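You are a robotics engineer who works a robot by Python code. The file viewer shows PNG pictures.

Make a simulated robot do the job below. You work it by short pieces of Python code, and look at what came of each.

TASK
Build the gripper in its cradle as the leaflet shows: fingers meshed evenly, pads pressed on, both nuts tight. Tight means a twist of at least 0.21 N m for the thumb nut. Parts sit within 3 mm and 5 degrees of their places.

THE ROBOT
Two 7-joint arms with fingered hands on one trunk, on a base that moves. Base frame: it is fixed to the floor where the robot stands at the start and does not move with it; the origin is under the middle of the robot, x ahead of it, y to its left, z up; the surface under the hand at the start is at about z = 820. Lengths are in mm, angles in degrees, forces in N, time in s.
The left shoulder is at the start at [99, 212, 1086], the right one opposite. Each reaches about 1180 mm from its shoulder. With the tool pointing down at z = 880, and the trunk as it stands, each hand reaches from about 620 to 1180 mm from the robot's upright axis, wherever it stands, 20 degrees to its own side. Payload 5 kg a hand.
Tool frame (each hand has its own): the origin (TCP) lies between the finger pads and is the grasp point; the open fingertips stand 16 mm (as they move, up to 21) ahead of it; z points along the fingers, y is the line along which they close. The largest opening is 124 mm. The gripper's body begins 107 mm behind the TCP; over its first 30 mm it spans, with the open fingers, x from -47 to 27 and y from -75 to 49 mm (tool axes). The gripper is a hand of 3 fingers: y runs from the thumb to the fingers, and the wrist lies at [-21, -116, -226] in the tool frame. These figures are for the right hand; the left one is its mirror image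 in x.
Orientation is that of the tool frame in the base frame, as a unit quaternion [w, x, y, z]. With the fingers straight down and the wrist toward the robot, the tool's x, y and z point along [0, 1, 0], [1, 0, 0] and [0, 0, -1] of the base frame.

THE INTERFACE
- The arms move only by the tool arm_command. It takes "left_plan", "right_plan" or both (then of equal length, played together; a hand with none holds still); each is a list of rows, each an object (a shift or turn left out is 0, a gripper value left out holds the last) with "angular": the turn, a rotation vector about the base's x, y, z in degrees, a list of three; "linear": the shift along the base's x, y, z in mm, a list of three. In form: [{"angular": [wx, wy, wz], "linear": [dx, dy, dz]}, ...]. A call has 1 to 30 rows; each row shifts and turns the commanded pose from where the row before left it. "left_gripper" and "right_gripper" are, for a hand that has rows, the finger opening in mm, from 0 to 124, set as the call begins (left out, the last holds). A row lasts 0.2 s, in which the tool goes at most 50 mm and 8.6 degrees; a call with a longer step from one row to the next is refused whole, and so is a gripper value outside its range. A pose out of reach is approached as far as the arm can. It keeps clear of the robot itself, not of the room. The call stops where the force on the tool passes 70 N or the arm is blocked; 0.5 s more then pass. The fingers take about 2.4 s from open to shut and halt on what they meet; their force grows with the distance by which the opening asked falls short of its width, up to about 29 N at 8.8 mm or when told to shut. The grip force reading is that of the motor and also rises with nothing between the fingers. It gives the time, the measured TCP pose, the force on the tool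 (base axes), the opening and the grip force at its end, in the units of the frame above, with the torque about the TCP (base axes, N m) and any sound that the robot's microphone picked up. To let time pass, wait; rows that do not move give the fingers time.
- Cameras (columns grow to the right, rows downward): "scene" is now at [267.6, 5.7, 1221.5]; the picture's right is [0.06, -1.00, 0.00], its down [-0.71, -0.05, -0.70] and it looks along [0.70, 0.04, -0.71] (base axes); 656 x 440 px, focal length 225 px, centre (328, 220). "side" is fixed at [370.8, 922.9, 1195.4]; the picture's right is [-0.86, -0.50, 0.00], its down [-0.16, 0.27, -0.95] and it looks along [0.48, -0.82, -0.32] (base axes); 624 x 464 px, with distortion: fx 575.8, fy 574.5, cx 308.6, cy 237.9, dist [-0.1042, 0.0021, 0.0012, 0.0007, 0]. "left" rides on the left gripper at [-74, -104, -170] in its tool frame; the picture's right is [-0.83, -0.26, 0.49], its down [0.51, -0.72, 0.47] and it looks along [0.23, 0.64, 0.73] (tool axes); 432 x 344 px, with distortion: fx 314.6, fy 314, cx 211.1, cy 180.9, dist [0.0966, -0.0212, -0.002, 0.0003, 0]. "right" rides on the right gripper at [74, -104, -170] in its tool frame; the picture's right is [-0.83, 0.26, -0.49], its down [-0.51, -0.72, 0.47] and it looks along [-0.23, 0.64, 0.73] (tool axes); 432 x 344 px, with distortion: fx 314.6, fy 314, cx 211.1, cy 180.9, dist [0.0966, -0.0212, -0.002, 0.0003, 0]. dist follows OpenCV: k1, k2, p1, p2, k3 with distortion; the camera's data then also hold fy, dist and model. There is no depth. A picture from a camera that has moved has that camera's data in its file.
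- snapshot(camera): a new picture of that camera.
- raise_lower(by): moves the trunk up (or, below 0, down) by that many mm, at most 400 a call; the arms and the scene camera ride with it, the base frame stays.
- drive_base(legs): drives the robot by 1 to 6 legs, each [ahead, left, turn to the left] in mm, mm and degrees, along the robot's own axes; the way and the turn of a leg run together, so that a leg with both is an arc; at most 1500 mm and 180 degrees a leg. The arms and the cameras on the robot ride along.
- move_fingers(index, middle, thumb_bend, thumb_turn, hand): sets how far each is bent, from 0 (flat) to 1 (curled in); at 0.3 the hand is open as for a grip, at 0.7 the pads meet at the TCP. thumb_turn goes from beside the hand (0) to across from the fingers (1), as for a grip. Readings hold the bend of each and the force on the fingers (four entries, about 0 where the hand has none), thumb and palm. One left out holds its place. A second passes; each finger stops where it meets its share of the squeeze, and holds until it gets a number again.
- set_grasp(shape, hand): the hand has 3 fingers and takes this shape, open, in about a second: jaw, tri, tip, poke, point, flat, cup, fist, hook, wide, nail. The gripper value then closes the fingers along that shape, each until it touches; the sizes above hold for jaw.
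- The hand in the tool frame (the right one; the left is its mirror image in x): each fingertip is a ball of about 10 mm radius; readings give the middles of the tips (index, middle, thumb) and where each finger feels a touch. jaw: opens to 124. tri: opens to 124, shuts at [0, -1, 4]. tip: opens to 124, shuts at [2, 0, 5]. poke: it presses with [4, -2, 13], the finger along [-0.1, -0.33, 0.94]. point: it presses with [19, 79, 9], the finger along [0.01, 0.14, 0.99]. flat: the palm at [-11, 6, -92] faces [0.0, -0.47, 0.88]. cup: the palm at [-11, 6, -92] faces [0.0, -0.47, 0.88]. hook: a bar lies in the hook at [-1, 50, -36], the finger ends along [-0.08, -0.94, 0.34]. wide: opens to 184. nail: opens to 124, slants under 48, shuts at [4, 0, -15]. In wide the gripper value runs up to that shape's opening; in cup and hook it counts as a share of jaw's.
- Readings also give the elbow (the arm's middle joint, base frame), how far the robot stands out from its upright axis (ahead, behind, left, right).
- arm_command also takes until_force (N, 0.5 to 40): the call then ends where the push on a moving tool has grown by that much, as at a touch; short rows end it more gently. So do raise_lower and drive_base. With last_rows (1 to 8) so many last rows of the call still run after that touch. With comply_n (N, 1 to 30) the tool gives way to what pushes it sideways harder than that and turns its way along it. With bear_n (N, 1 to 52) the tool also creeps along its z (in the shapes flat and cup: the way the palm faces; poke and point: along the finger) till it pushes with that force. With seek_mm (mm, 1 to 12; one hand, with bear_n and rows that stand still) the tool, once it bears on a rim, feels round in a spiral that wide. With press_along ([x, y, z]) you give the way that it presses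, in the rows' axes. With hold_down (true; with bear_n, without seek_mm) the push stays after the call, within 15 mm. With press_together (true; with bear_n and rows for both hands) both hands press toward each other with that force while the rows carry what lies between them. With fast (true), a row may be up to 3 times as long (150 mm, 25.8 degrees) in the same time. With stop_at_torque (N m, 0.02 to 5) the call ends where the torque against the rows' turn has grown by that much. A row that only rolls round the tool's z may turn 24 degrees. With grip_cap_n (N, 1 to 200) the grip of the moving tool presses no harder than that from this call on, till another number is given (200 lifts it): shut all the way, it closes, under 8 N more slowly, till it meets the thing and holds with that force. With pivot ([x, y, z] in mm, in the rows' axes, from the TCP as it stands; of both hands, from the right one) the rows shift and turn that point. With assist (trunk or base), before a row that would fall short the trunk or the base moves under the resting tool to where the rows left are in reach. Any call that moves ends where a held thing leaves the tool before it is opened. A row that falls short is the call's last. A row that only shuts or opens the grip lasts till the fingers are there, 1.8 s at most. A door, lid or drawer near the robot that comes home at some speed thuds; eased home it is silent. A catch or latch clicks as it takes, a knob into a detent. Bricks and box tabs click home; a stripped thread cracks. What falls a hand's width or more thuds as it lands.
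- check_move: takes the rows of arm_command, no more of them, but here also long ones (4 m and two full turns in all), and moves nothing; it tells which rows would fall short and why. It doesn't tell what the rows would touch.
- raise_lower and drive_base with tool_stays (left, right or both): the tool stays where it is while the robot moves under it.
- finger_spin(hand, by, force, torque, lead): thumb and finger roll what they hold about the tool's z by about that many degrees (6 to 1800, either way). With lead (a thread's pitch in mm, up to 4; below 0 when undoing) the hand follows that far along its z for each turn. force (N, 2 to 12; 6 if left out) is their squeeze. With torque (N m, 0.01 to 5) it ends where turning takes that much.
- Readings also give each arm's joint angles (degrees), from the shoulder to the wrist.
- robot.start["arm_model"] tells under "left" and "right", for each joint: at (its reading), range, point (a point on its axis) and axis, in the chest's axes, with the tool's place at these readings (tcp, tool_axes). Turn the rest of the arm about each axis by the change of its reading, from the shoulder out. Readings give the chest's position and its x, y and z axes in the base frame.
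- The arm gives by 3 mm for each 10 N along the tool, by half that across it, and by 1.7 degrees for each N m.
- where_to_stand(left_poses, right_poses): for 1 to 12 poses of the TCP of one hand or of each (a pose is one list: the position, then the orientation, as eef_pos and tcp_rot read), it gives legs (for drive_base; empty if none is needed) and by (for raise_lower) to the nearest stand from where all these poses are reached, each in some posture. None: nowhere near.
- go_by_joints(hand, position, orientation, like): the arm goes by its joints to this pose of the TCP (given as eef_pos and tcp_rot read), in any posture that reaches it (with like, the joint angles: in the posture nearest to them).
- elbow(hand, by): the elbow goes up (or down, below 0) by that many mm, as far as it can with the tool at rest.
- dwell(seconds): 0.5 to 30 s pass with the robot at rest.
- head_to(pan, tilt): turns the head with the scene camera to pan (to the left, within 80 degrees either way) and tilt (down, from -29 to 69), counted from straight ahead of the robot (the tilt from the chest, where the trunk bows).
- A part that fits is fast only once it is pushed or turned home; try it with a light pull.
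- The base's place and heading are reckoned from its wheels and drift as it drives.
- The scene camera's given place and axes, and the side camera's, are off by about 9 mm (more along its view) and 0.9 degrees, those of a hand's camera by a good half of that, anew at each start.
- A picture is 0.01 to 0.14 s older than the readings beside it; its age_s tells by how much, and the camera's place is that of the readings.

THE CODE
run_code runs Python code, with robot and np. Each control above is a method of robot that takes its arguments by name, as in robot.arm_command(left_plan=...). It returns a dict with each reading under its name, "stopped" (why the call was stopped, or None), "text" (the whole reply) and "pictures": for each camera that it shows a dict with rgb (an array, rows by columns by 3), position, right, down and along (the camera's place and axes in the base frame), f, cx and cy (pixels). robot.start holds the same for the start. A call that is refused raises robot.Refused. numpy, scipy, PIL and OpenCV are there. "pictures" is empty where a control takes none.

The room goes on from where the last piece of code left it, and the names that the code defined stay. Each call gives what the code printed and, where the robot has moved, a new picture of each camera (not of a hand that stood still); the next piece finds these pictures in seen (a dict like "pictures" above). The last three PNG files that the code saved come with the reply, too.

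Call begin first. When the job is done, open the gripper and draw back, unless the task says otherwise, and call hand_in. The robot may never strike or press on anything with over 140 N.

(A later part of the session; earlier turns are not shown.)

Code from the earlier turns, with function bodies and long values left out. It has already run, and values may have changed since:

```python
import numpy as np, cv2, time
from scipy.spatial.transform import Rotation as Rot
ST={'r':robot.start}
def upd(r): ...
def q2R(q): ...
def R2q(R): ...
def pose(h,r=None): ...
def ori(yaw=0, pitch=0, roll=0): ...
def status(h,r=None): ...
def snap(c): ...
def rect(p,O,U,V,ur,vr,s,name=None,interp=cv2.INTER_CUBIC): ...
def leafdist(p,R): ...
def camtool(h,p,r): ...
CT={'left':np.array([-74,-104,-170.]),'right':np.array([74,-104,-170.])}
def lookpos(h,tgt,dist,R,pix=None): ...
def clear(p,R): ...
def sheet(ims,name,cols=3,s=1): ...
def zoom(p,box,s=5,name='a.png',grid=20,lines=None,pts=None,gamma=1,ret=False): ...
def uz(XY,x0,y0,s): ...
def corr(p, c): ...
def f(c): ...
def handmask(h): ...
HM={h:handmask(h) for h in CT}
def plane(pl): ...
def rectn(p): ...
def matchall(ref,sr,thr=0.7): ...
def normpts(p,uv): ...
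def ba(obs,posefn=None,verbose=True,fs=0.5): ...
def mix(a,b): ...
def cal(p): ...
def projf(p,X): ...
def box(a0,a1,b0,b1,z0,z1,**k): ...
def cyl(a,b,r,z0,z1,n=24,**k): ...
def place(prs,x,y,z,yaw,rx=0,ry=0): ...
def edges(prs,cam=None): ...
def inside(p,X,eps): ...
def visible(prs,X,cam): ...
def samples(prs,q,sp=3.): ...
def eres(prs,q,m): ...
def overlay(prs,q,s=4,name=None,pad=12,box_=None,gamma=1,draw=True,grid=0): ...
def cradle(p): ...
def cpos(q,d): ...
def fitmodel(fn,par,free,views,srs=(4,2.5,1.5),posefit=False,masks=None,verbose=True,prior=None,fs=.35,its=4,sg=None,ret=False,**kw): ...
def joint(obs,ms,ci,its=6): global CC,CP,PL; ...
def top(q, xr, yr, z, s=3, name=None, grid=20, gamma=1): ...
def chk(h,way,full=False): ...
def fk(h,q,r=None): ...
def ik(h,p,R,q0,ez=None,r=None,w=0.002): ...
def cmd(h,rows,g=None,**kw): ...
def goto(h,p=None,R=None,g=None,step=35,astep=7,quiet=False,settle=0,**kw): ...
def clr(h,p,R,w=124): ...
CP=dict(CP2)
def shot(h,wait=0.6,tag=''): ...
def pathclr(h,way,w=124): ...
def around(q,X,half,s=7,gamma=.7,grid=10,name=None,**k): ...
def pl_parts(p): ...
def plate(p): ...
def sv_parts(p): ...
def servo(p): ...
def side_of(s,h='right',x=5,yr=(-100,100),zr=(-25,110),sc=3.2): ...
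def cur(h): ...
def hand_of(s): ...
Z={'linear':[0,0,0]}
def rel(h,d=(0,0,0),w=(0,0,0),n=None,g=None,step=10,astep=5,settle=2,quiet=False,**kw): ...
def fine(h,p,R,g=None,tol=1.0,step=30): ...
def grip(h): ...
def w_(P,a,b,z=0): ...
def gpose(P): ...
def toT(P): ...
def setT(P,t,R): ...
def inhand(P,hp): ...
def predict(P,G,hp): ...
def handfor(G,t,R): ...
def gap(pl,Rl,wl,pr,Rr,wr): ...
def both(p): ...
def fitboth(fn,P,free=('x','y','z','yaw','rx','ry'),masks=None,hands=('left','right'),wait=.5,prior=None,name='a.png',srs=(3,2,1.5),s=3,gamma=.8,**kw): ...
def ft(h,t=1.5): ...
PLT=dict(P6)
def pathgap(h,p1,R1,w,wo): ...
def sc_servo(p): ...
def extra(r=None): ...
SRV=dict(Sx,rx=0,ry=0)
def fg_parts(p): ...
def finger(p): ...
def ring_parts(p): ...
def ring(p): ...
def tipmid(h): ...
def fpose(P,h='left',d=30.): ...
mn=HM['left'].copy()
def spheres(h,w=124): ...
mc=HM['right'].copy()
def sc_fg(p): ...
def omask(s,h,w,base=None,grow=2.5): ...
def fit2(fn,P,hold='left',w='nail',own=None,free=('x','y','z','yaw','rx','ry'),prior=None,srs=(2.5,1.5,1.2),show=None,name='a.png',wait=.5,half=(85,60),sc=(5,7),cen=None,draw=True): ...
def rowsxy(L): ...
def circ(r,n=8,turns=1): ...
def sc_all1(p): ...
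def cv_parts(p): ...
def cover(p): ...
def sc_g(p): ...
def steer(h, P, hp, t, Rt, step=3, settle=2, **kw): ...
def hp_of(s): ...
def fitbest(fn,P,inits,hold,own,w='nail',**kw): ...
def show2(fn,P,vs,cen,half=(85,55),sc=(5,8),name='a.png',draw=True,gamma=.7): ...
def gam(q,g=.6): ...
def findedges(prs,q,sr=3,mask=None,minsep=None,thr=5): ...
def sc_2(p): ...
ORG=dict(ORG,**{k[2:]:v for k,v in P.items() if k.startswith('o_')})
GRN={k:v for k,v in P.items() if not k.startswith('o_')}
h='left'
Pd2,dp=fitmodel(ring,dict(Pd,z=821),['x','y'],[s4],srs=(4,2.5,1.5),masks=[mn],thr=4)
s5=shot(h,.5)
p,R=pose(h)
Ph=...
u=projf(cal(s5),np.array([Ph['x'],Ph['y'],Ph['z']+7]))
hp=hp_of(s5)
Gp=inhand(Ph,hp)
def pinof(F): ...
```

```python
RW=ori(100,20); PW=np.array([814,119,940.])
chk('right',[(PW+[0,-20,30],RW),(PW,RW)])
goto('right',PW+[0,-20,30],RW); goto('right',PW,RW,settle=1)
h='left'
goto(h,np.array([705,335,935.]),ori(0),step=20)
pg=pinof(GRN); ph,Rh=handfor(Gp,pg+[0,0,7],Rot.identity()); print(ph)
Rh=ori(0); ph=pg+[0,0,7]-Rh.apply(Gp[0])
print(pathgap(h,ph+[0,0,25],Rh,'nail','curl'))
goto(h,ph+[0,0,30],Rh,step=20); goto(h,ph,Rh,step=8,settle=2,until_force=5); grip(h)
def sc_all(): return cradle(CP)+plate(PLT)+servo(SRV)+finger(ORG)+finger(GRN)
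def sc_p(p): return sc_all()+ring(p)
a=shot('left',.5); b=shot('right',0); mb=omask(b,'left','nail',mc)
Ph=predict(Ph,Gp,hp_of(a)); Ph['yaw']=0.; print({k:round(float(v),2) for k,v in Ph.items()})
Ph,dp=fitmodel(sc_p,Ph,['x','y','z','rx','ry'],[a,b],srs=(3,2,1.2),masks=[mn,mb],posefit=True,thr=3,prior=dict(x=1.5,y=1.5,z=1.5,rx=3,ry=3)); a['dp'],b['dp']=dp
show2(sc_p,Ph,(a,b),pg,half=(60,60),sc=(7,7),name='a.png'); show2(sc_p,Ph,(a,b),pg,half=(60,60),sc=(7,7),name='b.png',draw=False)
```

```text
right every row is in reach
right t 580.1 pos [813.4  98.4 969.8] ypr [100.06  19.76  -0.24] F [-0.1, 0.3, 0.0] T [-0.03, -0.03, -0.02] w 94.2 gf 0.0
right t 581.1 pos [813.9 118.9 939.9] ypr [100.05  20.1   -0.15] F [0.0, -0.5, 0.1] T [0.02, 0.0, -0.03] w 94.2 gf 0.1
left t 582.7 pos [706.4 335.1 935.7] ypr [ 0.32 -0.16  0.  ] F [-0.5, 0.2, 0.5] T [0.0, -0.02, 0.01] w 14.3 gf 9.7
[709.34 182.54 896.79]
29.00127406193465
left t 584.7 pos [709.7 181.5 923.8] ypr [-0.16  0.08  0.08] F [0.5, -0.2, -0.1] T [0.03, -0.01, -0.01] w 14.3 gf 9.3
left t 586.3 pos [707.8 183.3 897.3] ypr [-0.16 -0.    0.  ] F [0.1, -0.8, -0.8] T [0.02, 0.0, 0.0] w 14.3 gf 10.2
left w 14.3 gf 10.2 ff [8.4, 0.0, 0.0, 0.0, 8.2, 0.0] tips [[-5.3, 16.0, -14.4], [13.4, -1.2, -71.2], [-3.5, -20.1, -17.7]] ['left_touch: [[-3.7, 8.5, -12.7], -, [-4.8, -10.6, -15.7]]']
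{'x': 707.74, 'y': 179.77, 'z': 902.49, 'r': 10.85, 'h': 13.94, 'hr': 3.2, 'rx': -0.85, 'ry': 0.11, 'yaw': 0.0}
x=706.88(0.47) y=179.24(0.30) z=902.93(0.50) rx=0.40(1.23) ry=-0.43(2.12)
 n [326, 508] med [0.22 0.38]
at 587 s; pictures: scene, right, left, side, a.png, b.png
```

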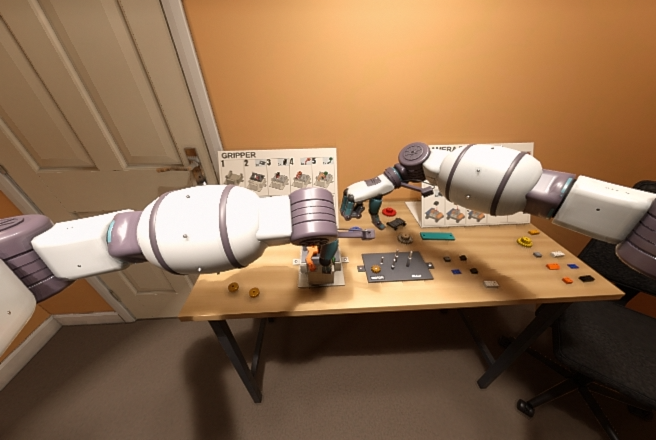

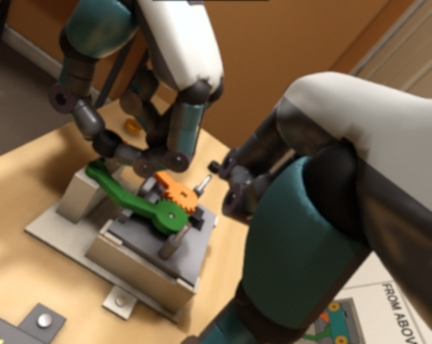

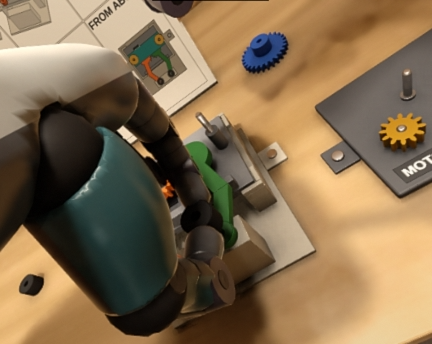

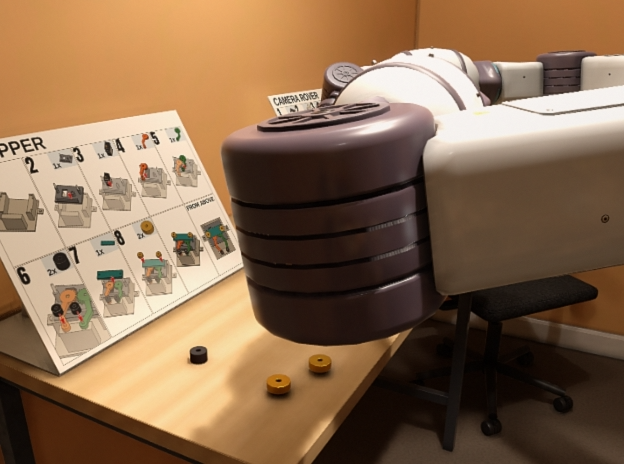

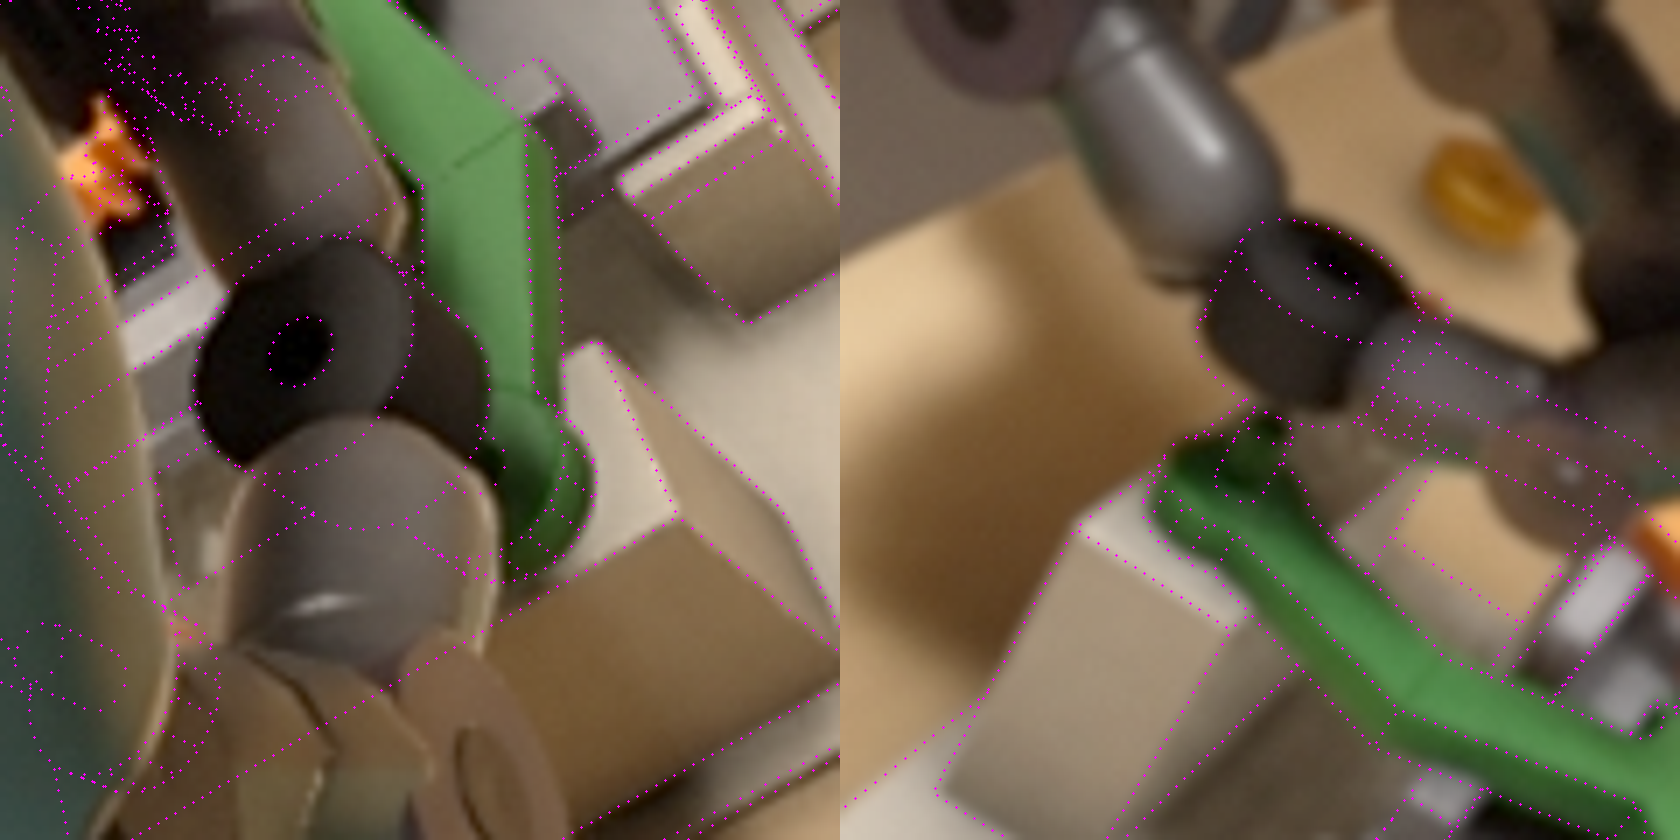

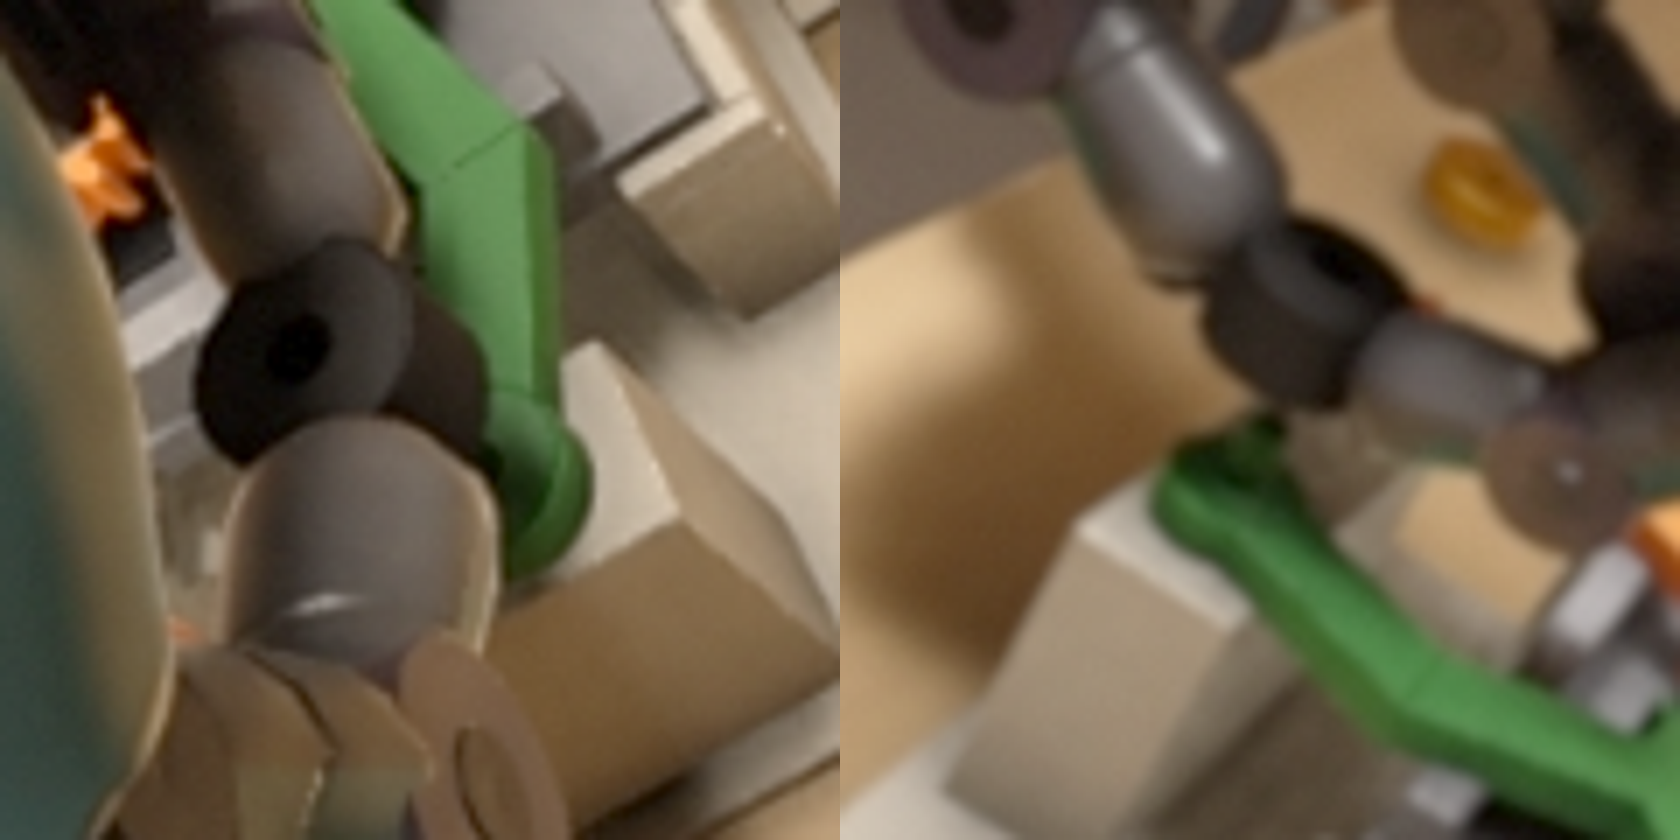

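```python
def fitpad(Ph,F,key,hold='left',show=True,inits=({},),others=lambda:[],own=None,base=None):
    a=shot(hold,.5); ob='right' if hold=='left' else 'left'; b=shot(ob,0); mb=omask(b,hold,'nail',mc if ob=='right' else HM['left'])
    O=ORG if key=='g' else GRN
    def fn(p):
        f=dict(F,x=p['fx'],y=p['fy'],yaw=p['fyaw']); return cradle(CP)+plate(PLT)+servo(SRV)+finger(O)+finger(f)+others()+ring(p)
    out=[]
    for d in inits:
        Q=dict(Ph,fx=F['x'],fy=F['y'],fyaw=F['yaw']); Q.update({k:Q[k]+v for k,v in d.items()})
        Q,dp=fitmodel(fn,Q,['x','y','z','rx','ry','fx','fy','fyaw'],[a,b],srs=(3,2,1.2),masks=[mn if own is None else own,mb],posefit=True,thr=3,prior=dict(x=1.5,y=1.5,z=2,rx=3,ry=3,fx=.3,fy=.3,fyaw=.7),verbose=False)
        n=0
        for q,dd,m in zip((a,b),dp,(mn if own is None else own,mb)):
            qq=corr(cal(q),dd); e=findedges(fn(Q),qq,1.2,m,thr=4); n+=(np.abs(eres(fn(Q),qq,e))<.5).sum()
        f=dict(F,x=Q['fx'],y=Q['fy'],yaw=Q['fyaw']); pg=pinof(f)
        print(n,{k:round(float(Q[k]),2) for k in('x','y','z','rx','ry','fyaw')},'pad-pin',(np.array([Q['x'],Q['y'],Q['z']])-pg).round(2)); out.append((n,Q,dp,f))
    n,Q,dp,f=max(out,key=lambda o:o[0]); a['dp'],b['dp']=dp
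    if show:
        show2(fn,Q,(a,b),pinof(f),half=(55,55),sc=(7,7),name='a.png',gamma=.6); show2(fn,Q,(a,b),pinof(f),half=(55,55),sc=(7,7),name='b.png',draw=False,gamma=.6)
    return Q,f,hp_of(a)
p,R=pose(h); d=pg+[0,0,2.5]-np.array([Ph['x'],Ph['y'],Ph['z']]); G_=inhand(Ph,hp_of(a))
goto(h,p+d,R,step=2,settle=3,until_force=4)
Ph=predict(Ph,G_,pose(h)); Ph['yaw']=0.
Ph,f_,hp=fitpad(Ph,GRN,'g',inits=({},dict(x=.7,y=.7),dict(x=-.7,y=-.7)))
```

```text
left t 588.5 pos [710.6 182.6 892.2] ypr [-0.16 -0.    0.  ] F [-0.3, 0.7, 0.0] T [0.0, 0.0, 0.04] w 14.3 gf 10.1
578 {'x': 709.23, 'y': 178.73, 'z': 896.89, 'rx': 0.45, 'ry': -0.25, 'fyaw': 4.21} pad-pin [ 0.35 -0.53  2.79]
580 {'x': 709.46, 'y': 178.71, 'z': 897.07, 'rx': 0.55, 'ry': -0.85, 'fyaw': 4.2} pad-pin [ 0.57 -0.57  2.97]
577 {'x': 709.07, 'y': 178.66, 'z': 897.01, 'rx': 0.39, 'ry': 0.07, 'fyaw': 4.21} pad-pin [ 0.19 -0.6   2.91]
at 589 s; pictures: scene, left, side, a.png, b.png
```

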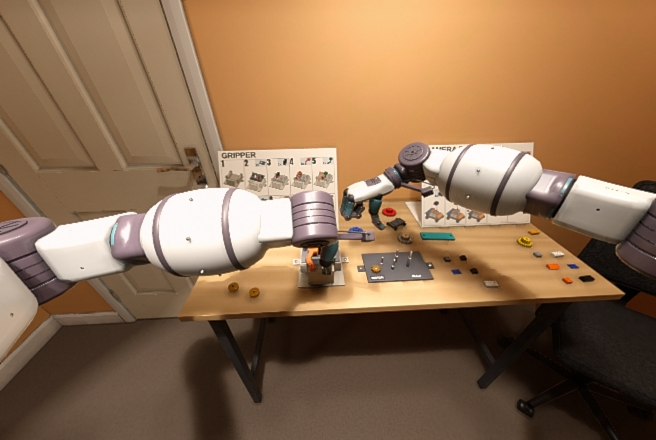

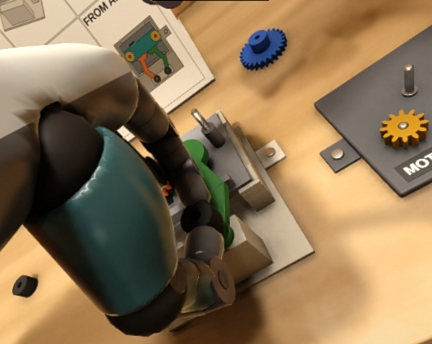

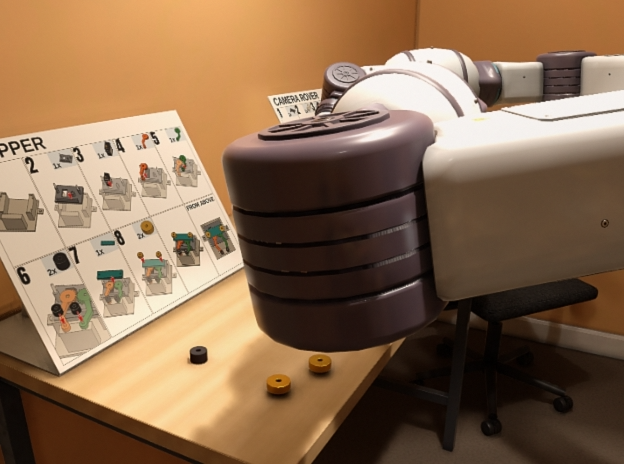

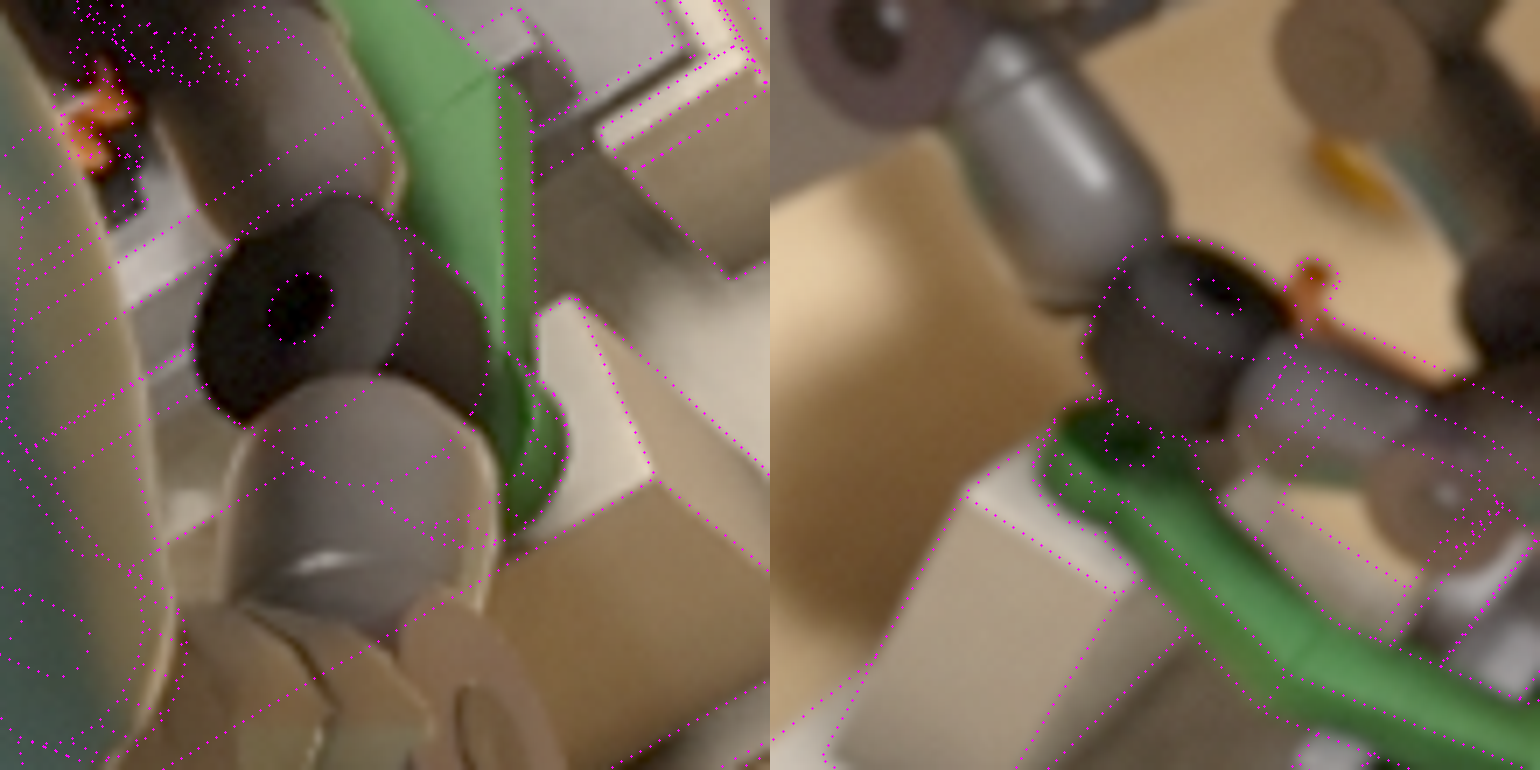

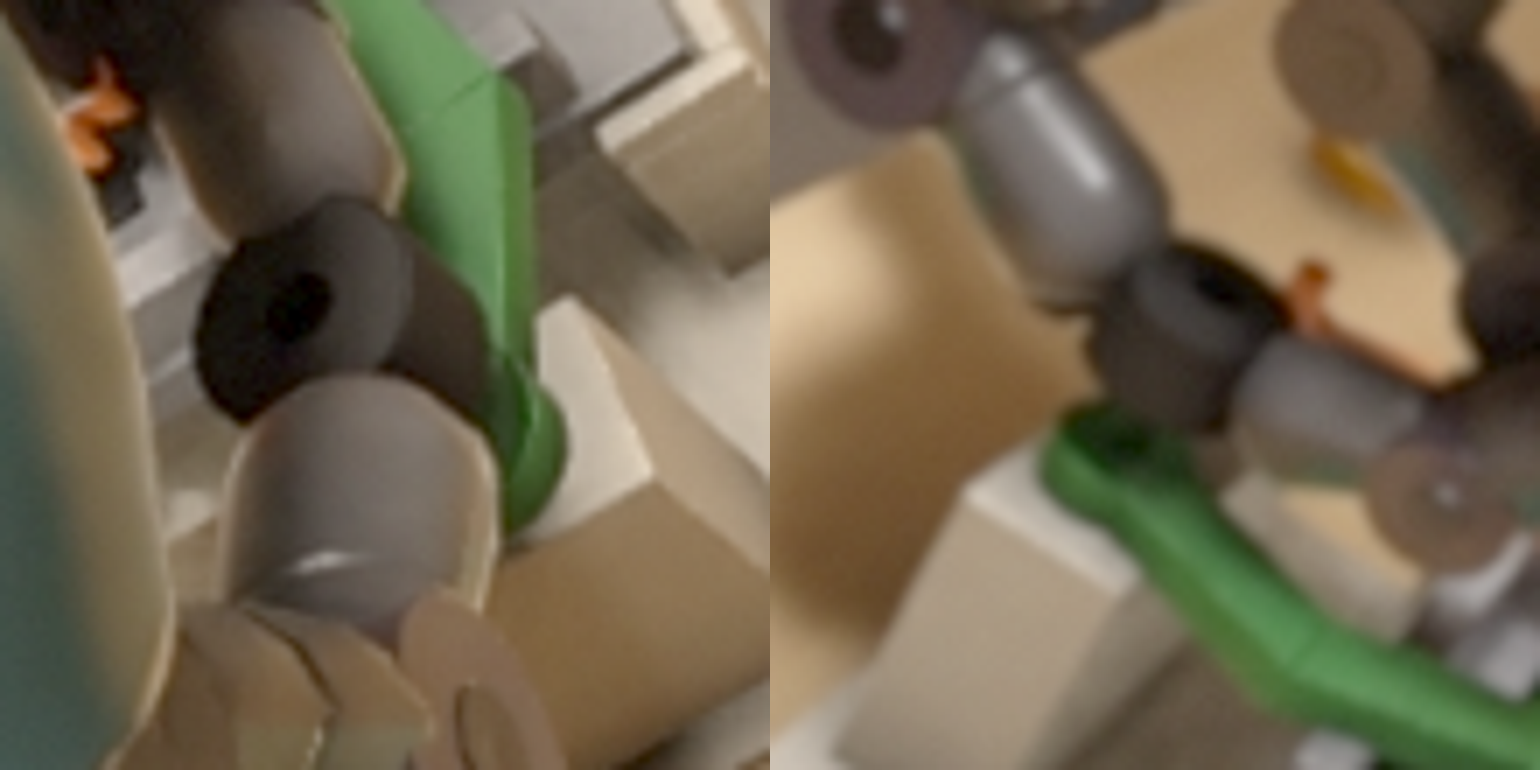

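```python
GRN=f_; G_=inhand(Ph,hp)
rel(h,(-.3,.5,-1.5),step=1,settle=2)
p0=pose(h)[0]
r=cmd(h,[Z]*10,bear_n=3); status(h); print(pose(h)[0]-p0,r.get('left_mean force')); grip(h)
Ph=predict(Ph,G_,pose(h)); Ph['yaw']=0.; print(Ph['z'])
Ph,f_,hp=fitpad(Ph,GRN,'g',inits=({},dict(z=1.5)))
```

```text
left t 589.8 pos [711.1 183.1 890.4] ypr [-0.16 -0.    0.  ] F [-0.1, -0.7, 1.0] T [-0.03, -0.03, 0.01] w 14.3 gf 10.5
left t 592.0 pos [711.4 182.6 878.9] ypr [-0.16  0.16  0.  ] F [-1.0, -0.4, 2.4] T [-0.01, 0.02, 0.0] w 14.3 gf 9.5
[  0.3  -0.5 -11.5] [0.08, 0.17, 0.15]
left w 14.3 gf 9.5 ff [9.2, 0.0, 0.0, 0.1, 8.8, 0.0] tips [[-5.3, 16.0, -14.4], [13.4, -1.2, -71.2], [-3.5, -20.1, -17.7]] ['left_touch: [[-3.8, 8.7, -11.9], -, [-5.3, -12.3, -15.9]]']
883.9684313502127
506 {'x': 709.55, 'y': 178.88, 'z': 883.99, 'rx': 0.07, 'ry': -1.71, 'fyaw': 4.52} pad-pin [  0.61   0.09 -10.11]
501 {'x': 709.17, 'y': 178.84, 'z': 884.87, 'rx': 0.7, 'ry': -1.43, 'fyaw': 4.48} pad-pin [ 0.21  0.01 -9.23]
at 593 s; pictures: scene, left, side, a.png, b.png
```

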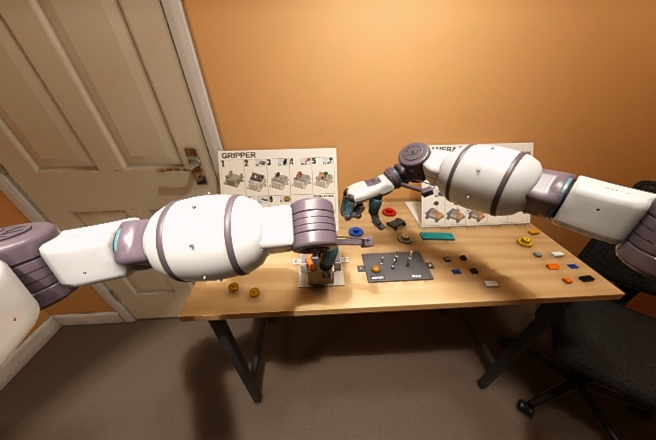

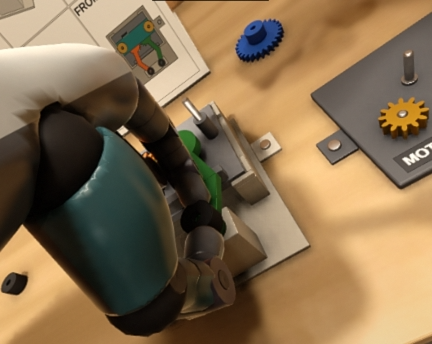

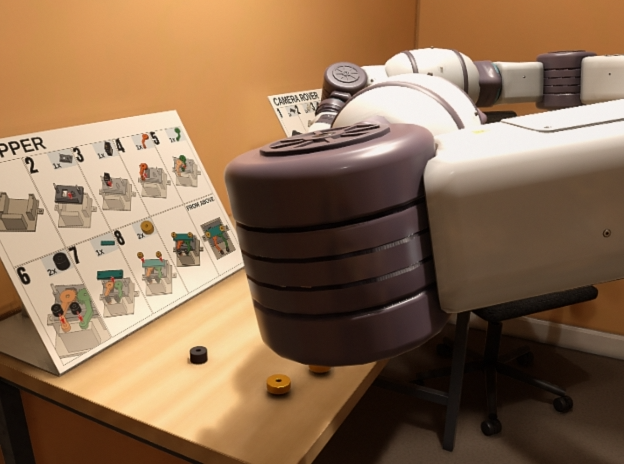

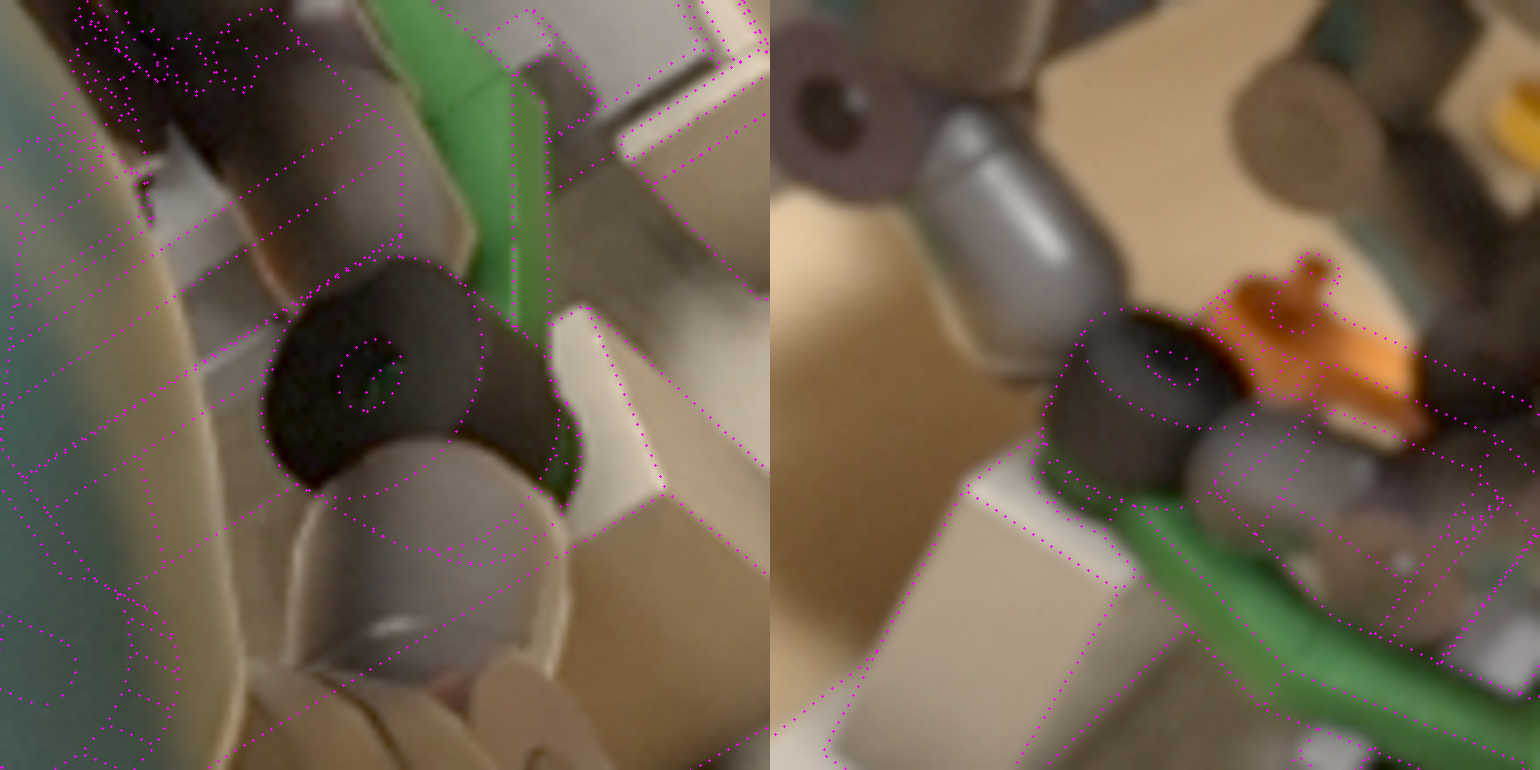

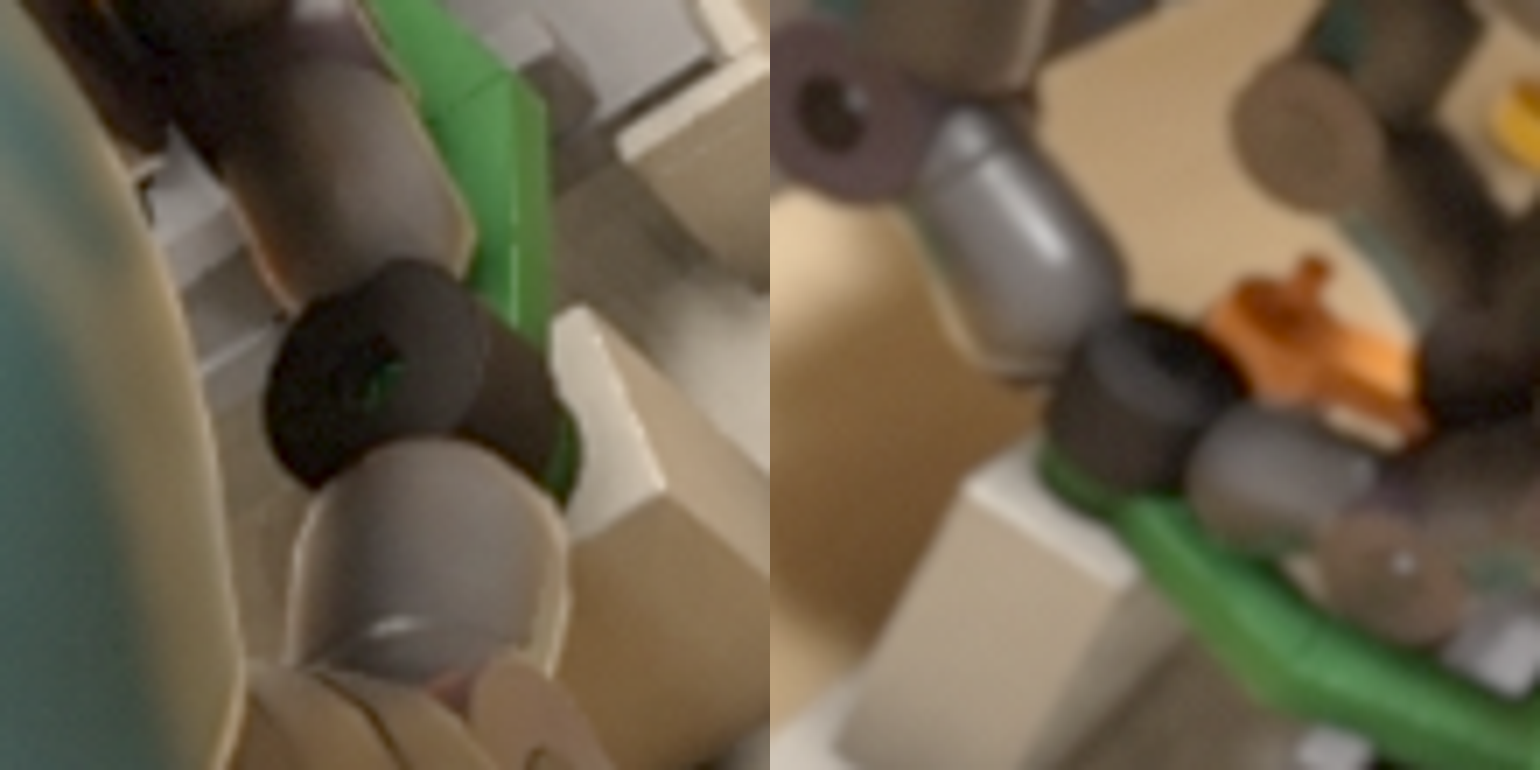

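```python
def snd(r): return [l for l in r['text'].split('\n') if not (l.startswith('left_') or l.startswith('right_') or l.startswith('t:'))]
print(snd(ST['r']))
for F in (5,8):
    p0=pose(h)[0]
    r=cmd(h,[Z]*8,bear_n=F); status(h); print(pose(h)[0]-p0,r.get('left_mean force'),snd(r)); grip(h)
Ph,f_,hp=fitpad(Ph,GRN,'g',inits=({},dict(z=-1)))
```

```text
['trunk travel left (down, up): [-375.0, 188.0]', 'robot x, y, heading: [38.3, 168.3, -0.4]', 'stands out: [893.0, 278.0, 552.0, 569.0]', 'chest position: [105.3, 167.5, 1192.3]', 'chest axes: [[0.8557, -0.0033, -0.5174], [0.0038, 1.0, 0.0], [0.5174, -0.002, 0.8557]]', 'head pan, tilt: [0.0, 35.0]', 'heard: snap']
left t 594.3 pos [711.7 182.7 878.4] ypr [-0.32  0.24 -0.24] F [0.3, 0.6, 5.5] T [-0.01, -0.08, 0.0] w 14.9 gf 9.7
[ 0.2  0.  -0.4] [0.1, 0.4, 4.45] ["left joints allow a turn about the tool's z of: [170.0, -90.0]", 'trunk travel left (down, up): [-375.0, 188.0]', 'robot x, y, heading: [38.3, 168.3, -0.4]', 'stands out: [893.0, 278.0, 552.0, 569.0]', 'chest position: [105.2, 167.5, 1192.3]', 'chest axes: [[0.8558, -0.0033, -0.5174], [0.0038, 1.0, 0.0], [0.5174, -0.002, 0.8558]]', 'head pan, tilt: [0.0, 35.0]']
left w 14.9 gf 9.7 ff [11.4, 0.1, 0.1, 0.0, 10.3, 0.0] tips [[-6.5, 15.7, -14.0], [13.4, -1.2, -71.2], [-3.5, -20.5, -16.9]] ['left_touch: [[-4.1, 9.6, -11.6], -, [-4.8, -11.5, -15.9]]']
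left t 596.1 pos [711.8 183.1 877.8] ypr [-0.16  0.24 -0.24] F [-0.3, 1.5, 8.0] T [0.01, -0.12, -0.03] w 14.8 gf 9.7
[ 0.1  0.4 -0.6] [0.11, 0.65, 7.41] ["left joints allow a turn about the tool's z of: [170.0, -90.0]", 'trunk travel left (down, up): [-375.0, 188.0]', 'robot x, y, heading: [38.3, 168.3, -0.4]', 'stands out: [893.0, 279.0, 552.0, 569.0]', 'chest position: [104.0, 168.3, 1191.9]', 'chest axes: [[0.8559, -0.0033, -0.5171], [0.0038, 1.0, -0.0001], [0.5171, -0.0019, 0.8559]]', 'head pan, tilt: [0.0, 35.0]']
left w 14.8 gf 9.7 ff [13.4, 0.1, 0.0, 0.1, 11.1, 0.0] tips [[-6.5, 15.7, -14.0], [13.4, -1.2, -71.2], [-3.5, -20.5, -16.9]] ['left_touch: [[-4.0, 9.6, -9.5], -, [-5.4, -12.2, -16.3]]']
530 {'x': 709.09, 'y': 178.86, 'z': 884.06, 'rx': 0.43, 'ry': -2.22, 'fyaw': 4.51} pad-pin [  0.14   0.07 -10.04]
531 {'x': 709.2, 'y': 178.92, 'z': 883.92, 'rx': 0.43, 'ry': -2.13, 'fyaw': 4.52} pad-pin [  0.25   0.14 -10.18]
at 597 s; pictures: scene, side, a.png, b.png
```

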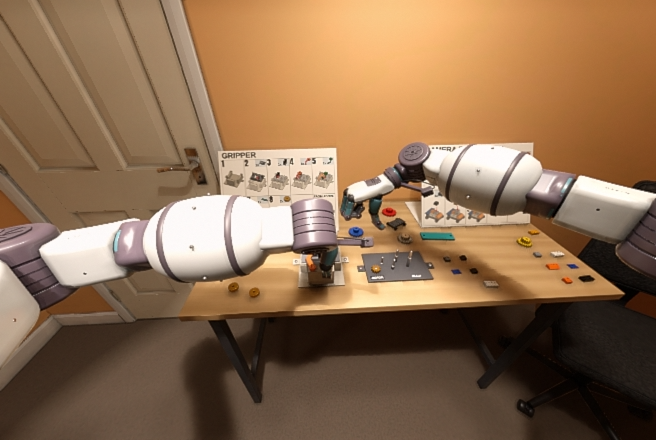

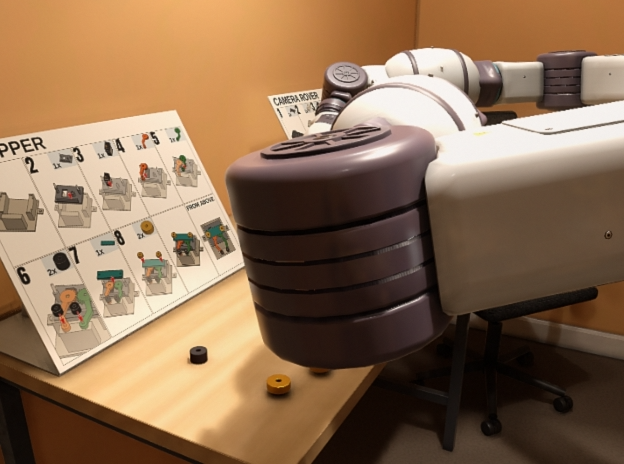

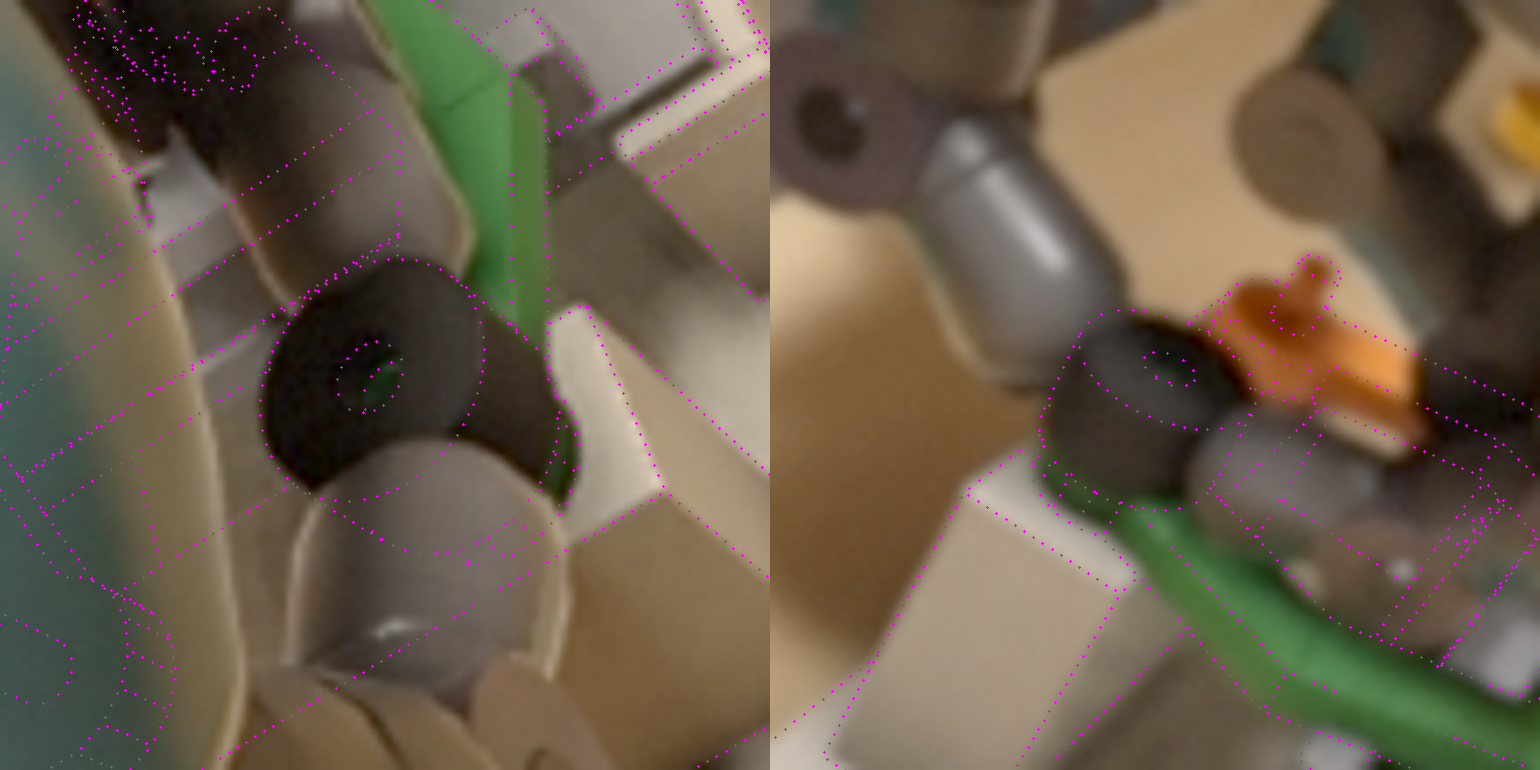

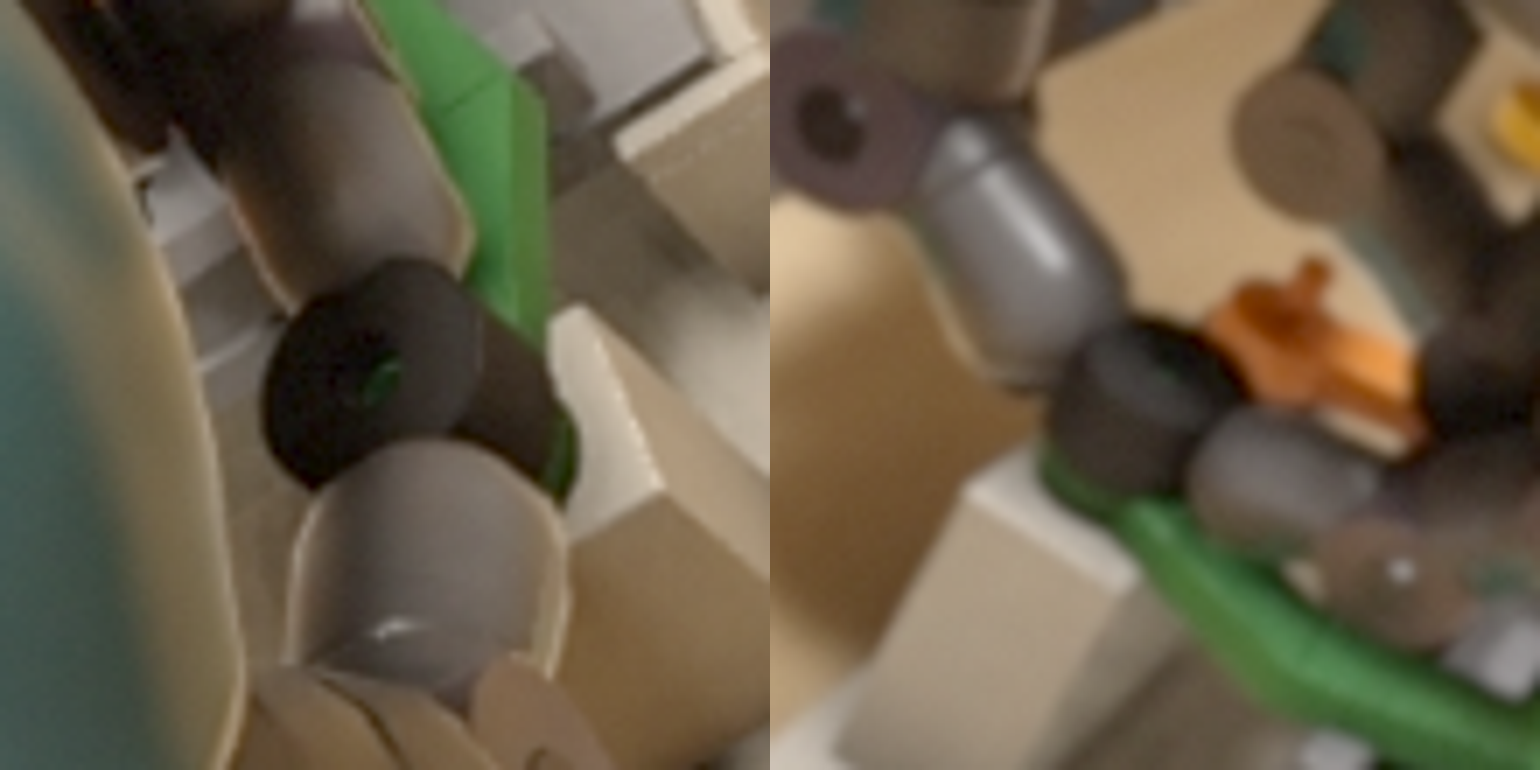

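```python
_upd0=upd
HEARD=[]
def upd(r):
    r=_upd0(r)
    for l in r['text'].split('\n'):
        if l.startswith('heard'): print('   >>',r['t'],l); HEARD.append((r['t'],l))
    return r
rel(h,(0,0,2.2),step=1,settle=3); print(ST['r'].get('left_mean force'))
rel(h,(-.3,2.4,0),step=.6,settle=3,until_force=4); print(ST['r'].get('left_mean force'))
Ph['y']+=2
Ph,f_,hp=fitpad(Ph,dict(GRN,yaw=3.0),'g',inits=({},dict(y=-1)))
```

```text
left t 597.9 pos [711.7 183.1 878.1] ypr [-0.32  0.24 -0.24] F [-0.2, 1.5, 4.5] T [-0.01, -0.07, 0.0] w 14.9 gf 10.1
[0.03, 0.19, 4.87]
left t 599.7 pos [711.2 183.6 878.8] ypr [-0.32  0.24 -0.24] F [1.8, -1.8, 4.0] T [0.0, -0.04, -0.02] w 14.9 gf 10.1
[2.0, -1.27, 4.26]
513 {'x': 708.93, 'y': 180.02, 'z': 884.21, 'rx': 0.76, 'ry': -2.87, 'fyaw': 3.76} pad-pin [ 0.25  0.29 -9.9 ]
514 {'x': 708.75, 'y': 179.78, 'z': 884.67, 'rx': 1.1, 'ry': -2.28, 'fyaw': 3.76} pad-pin [ 0.07  0.06 -9.43]
at 600 s; pictures: scene, side, a.png, b.png
```

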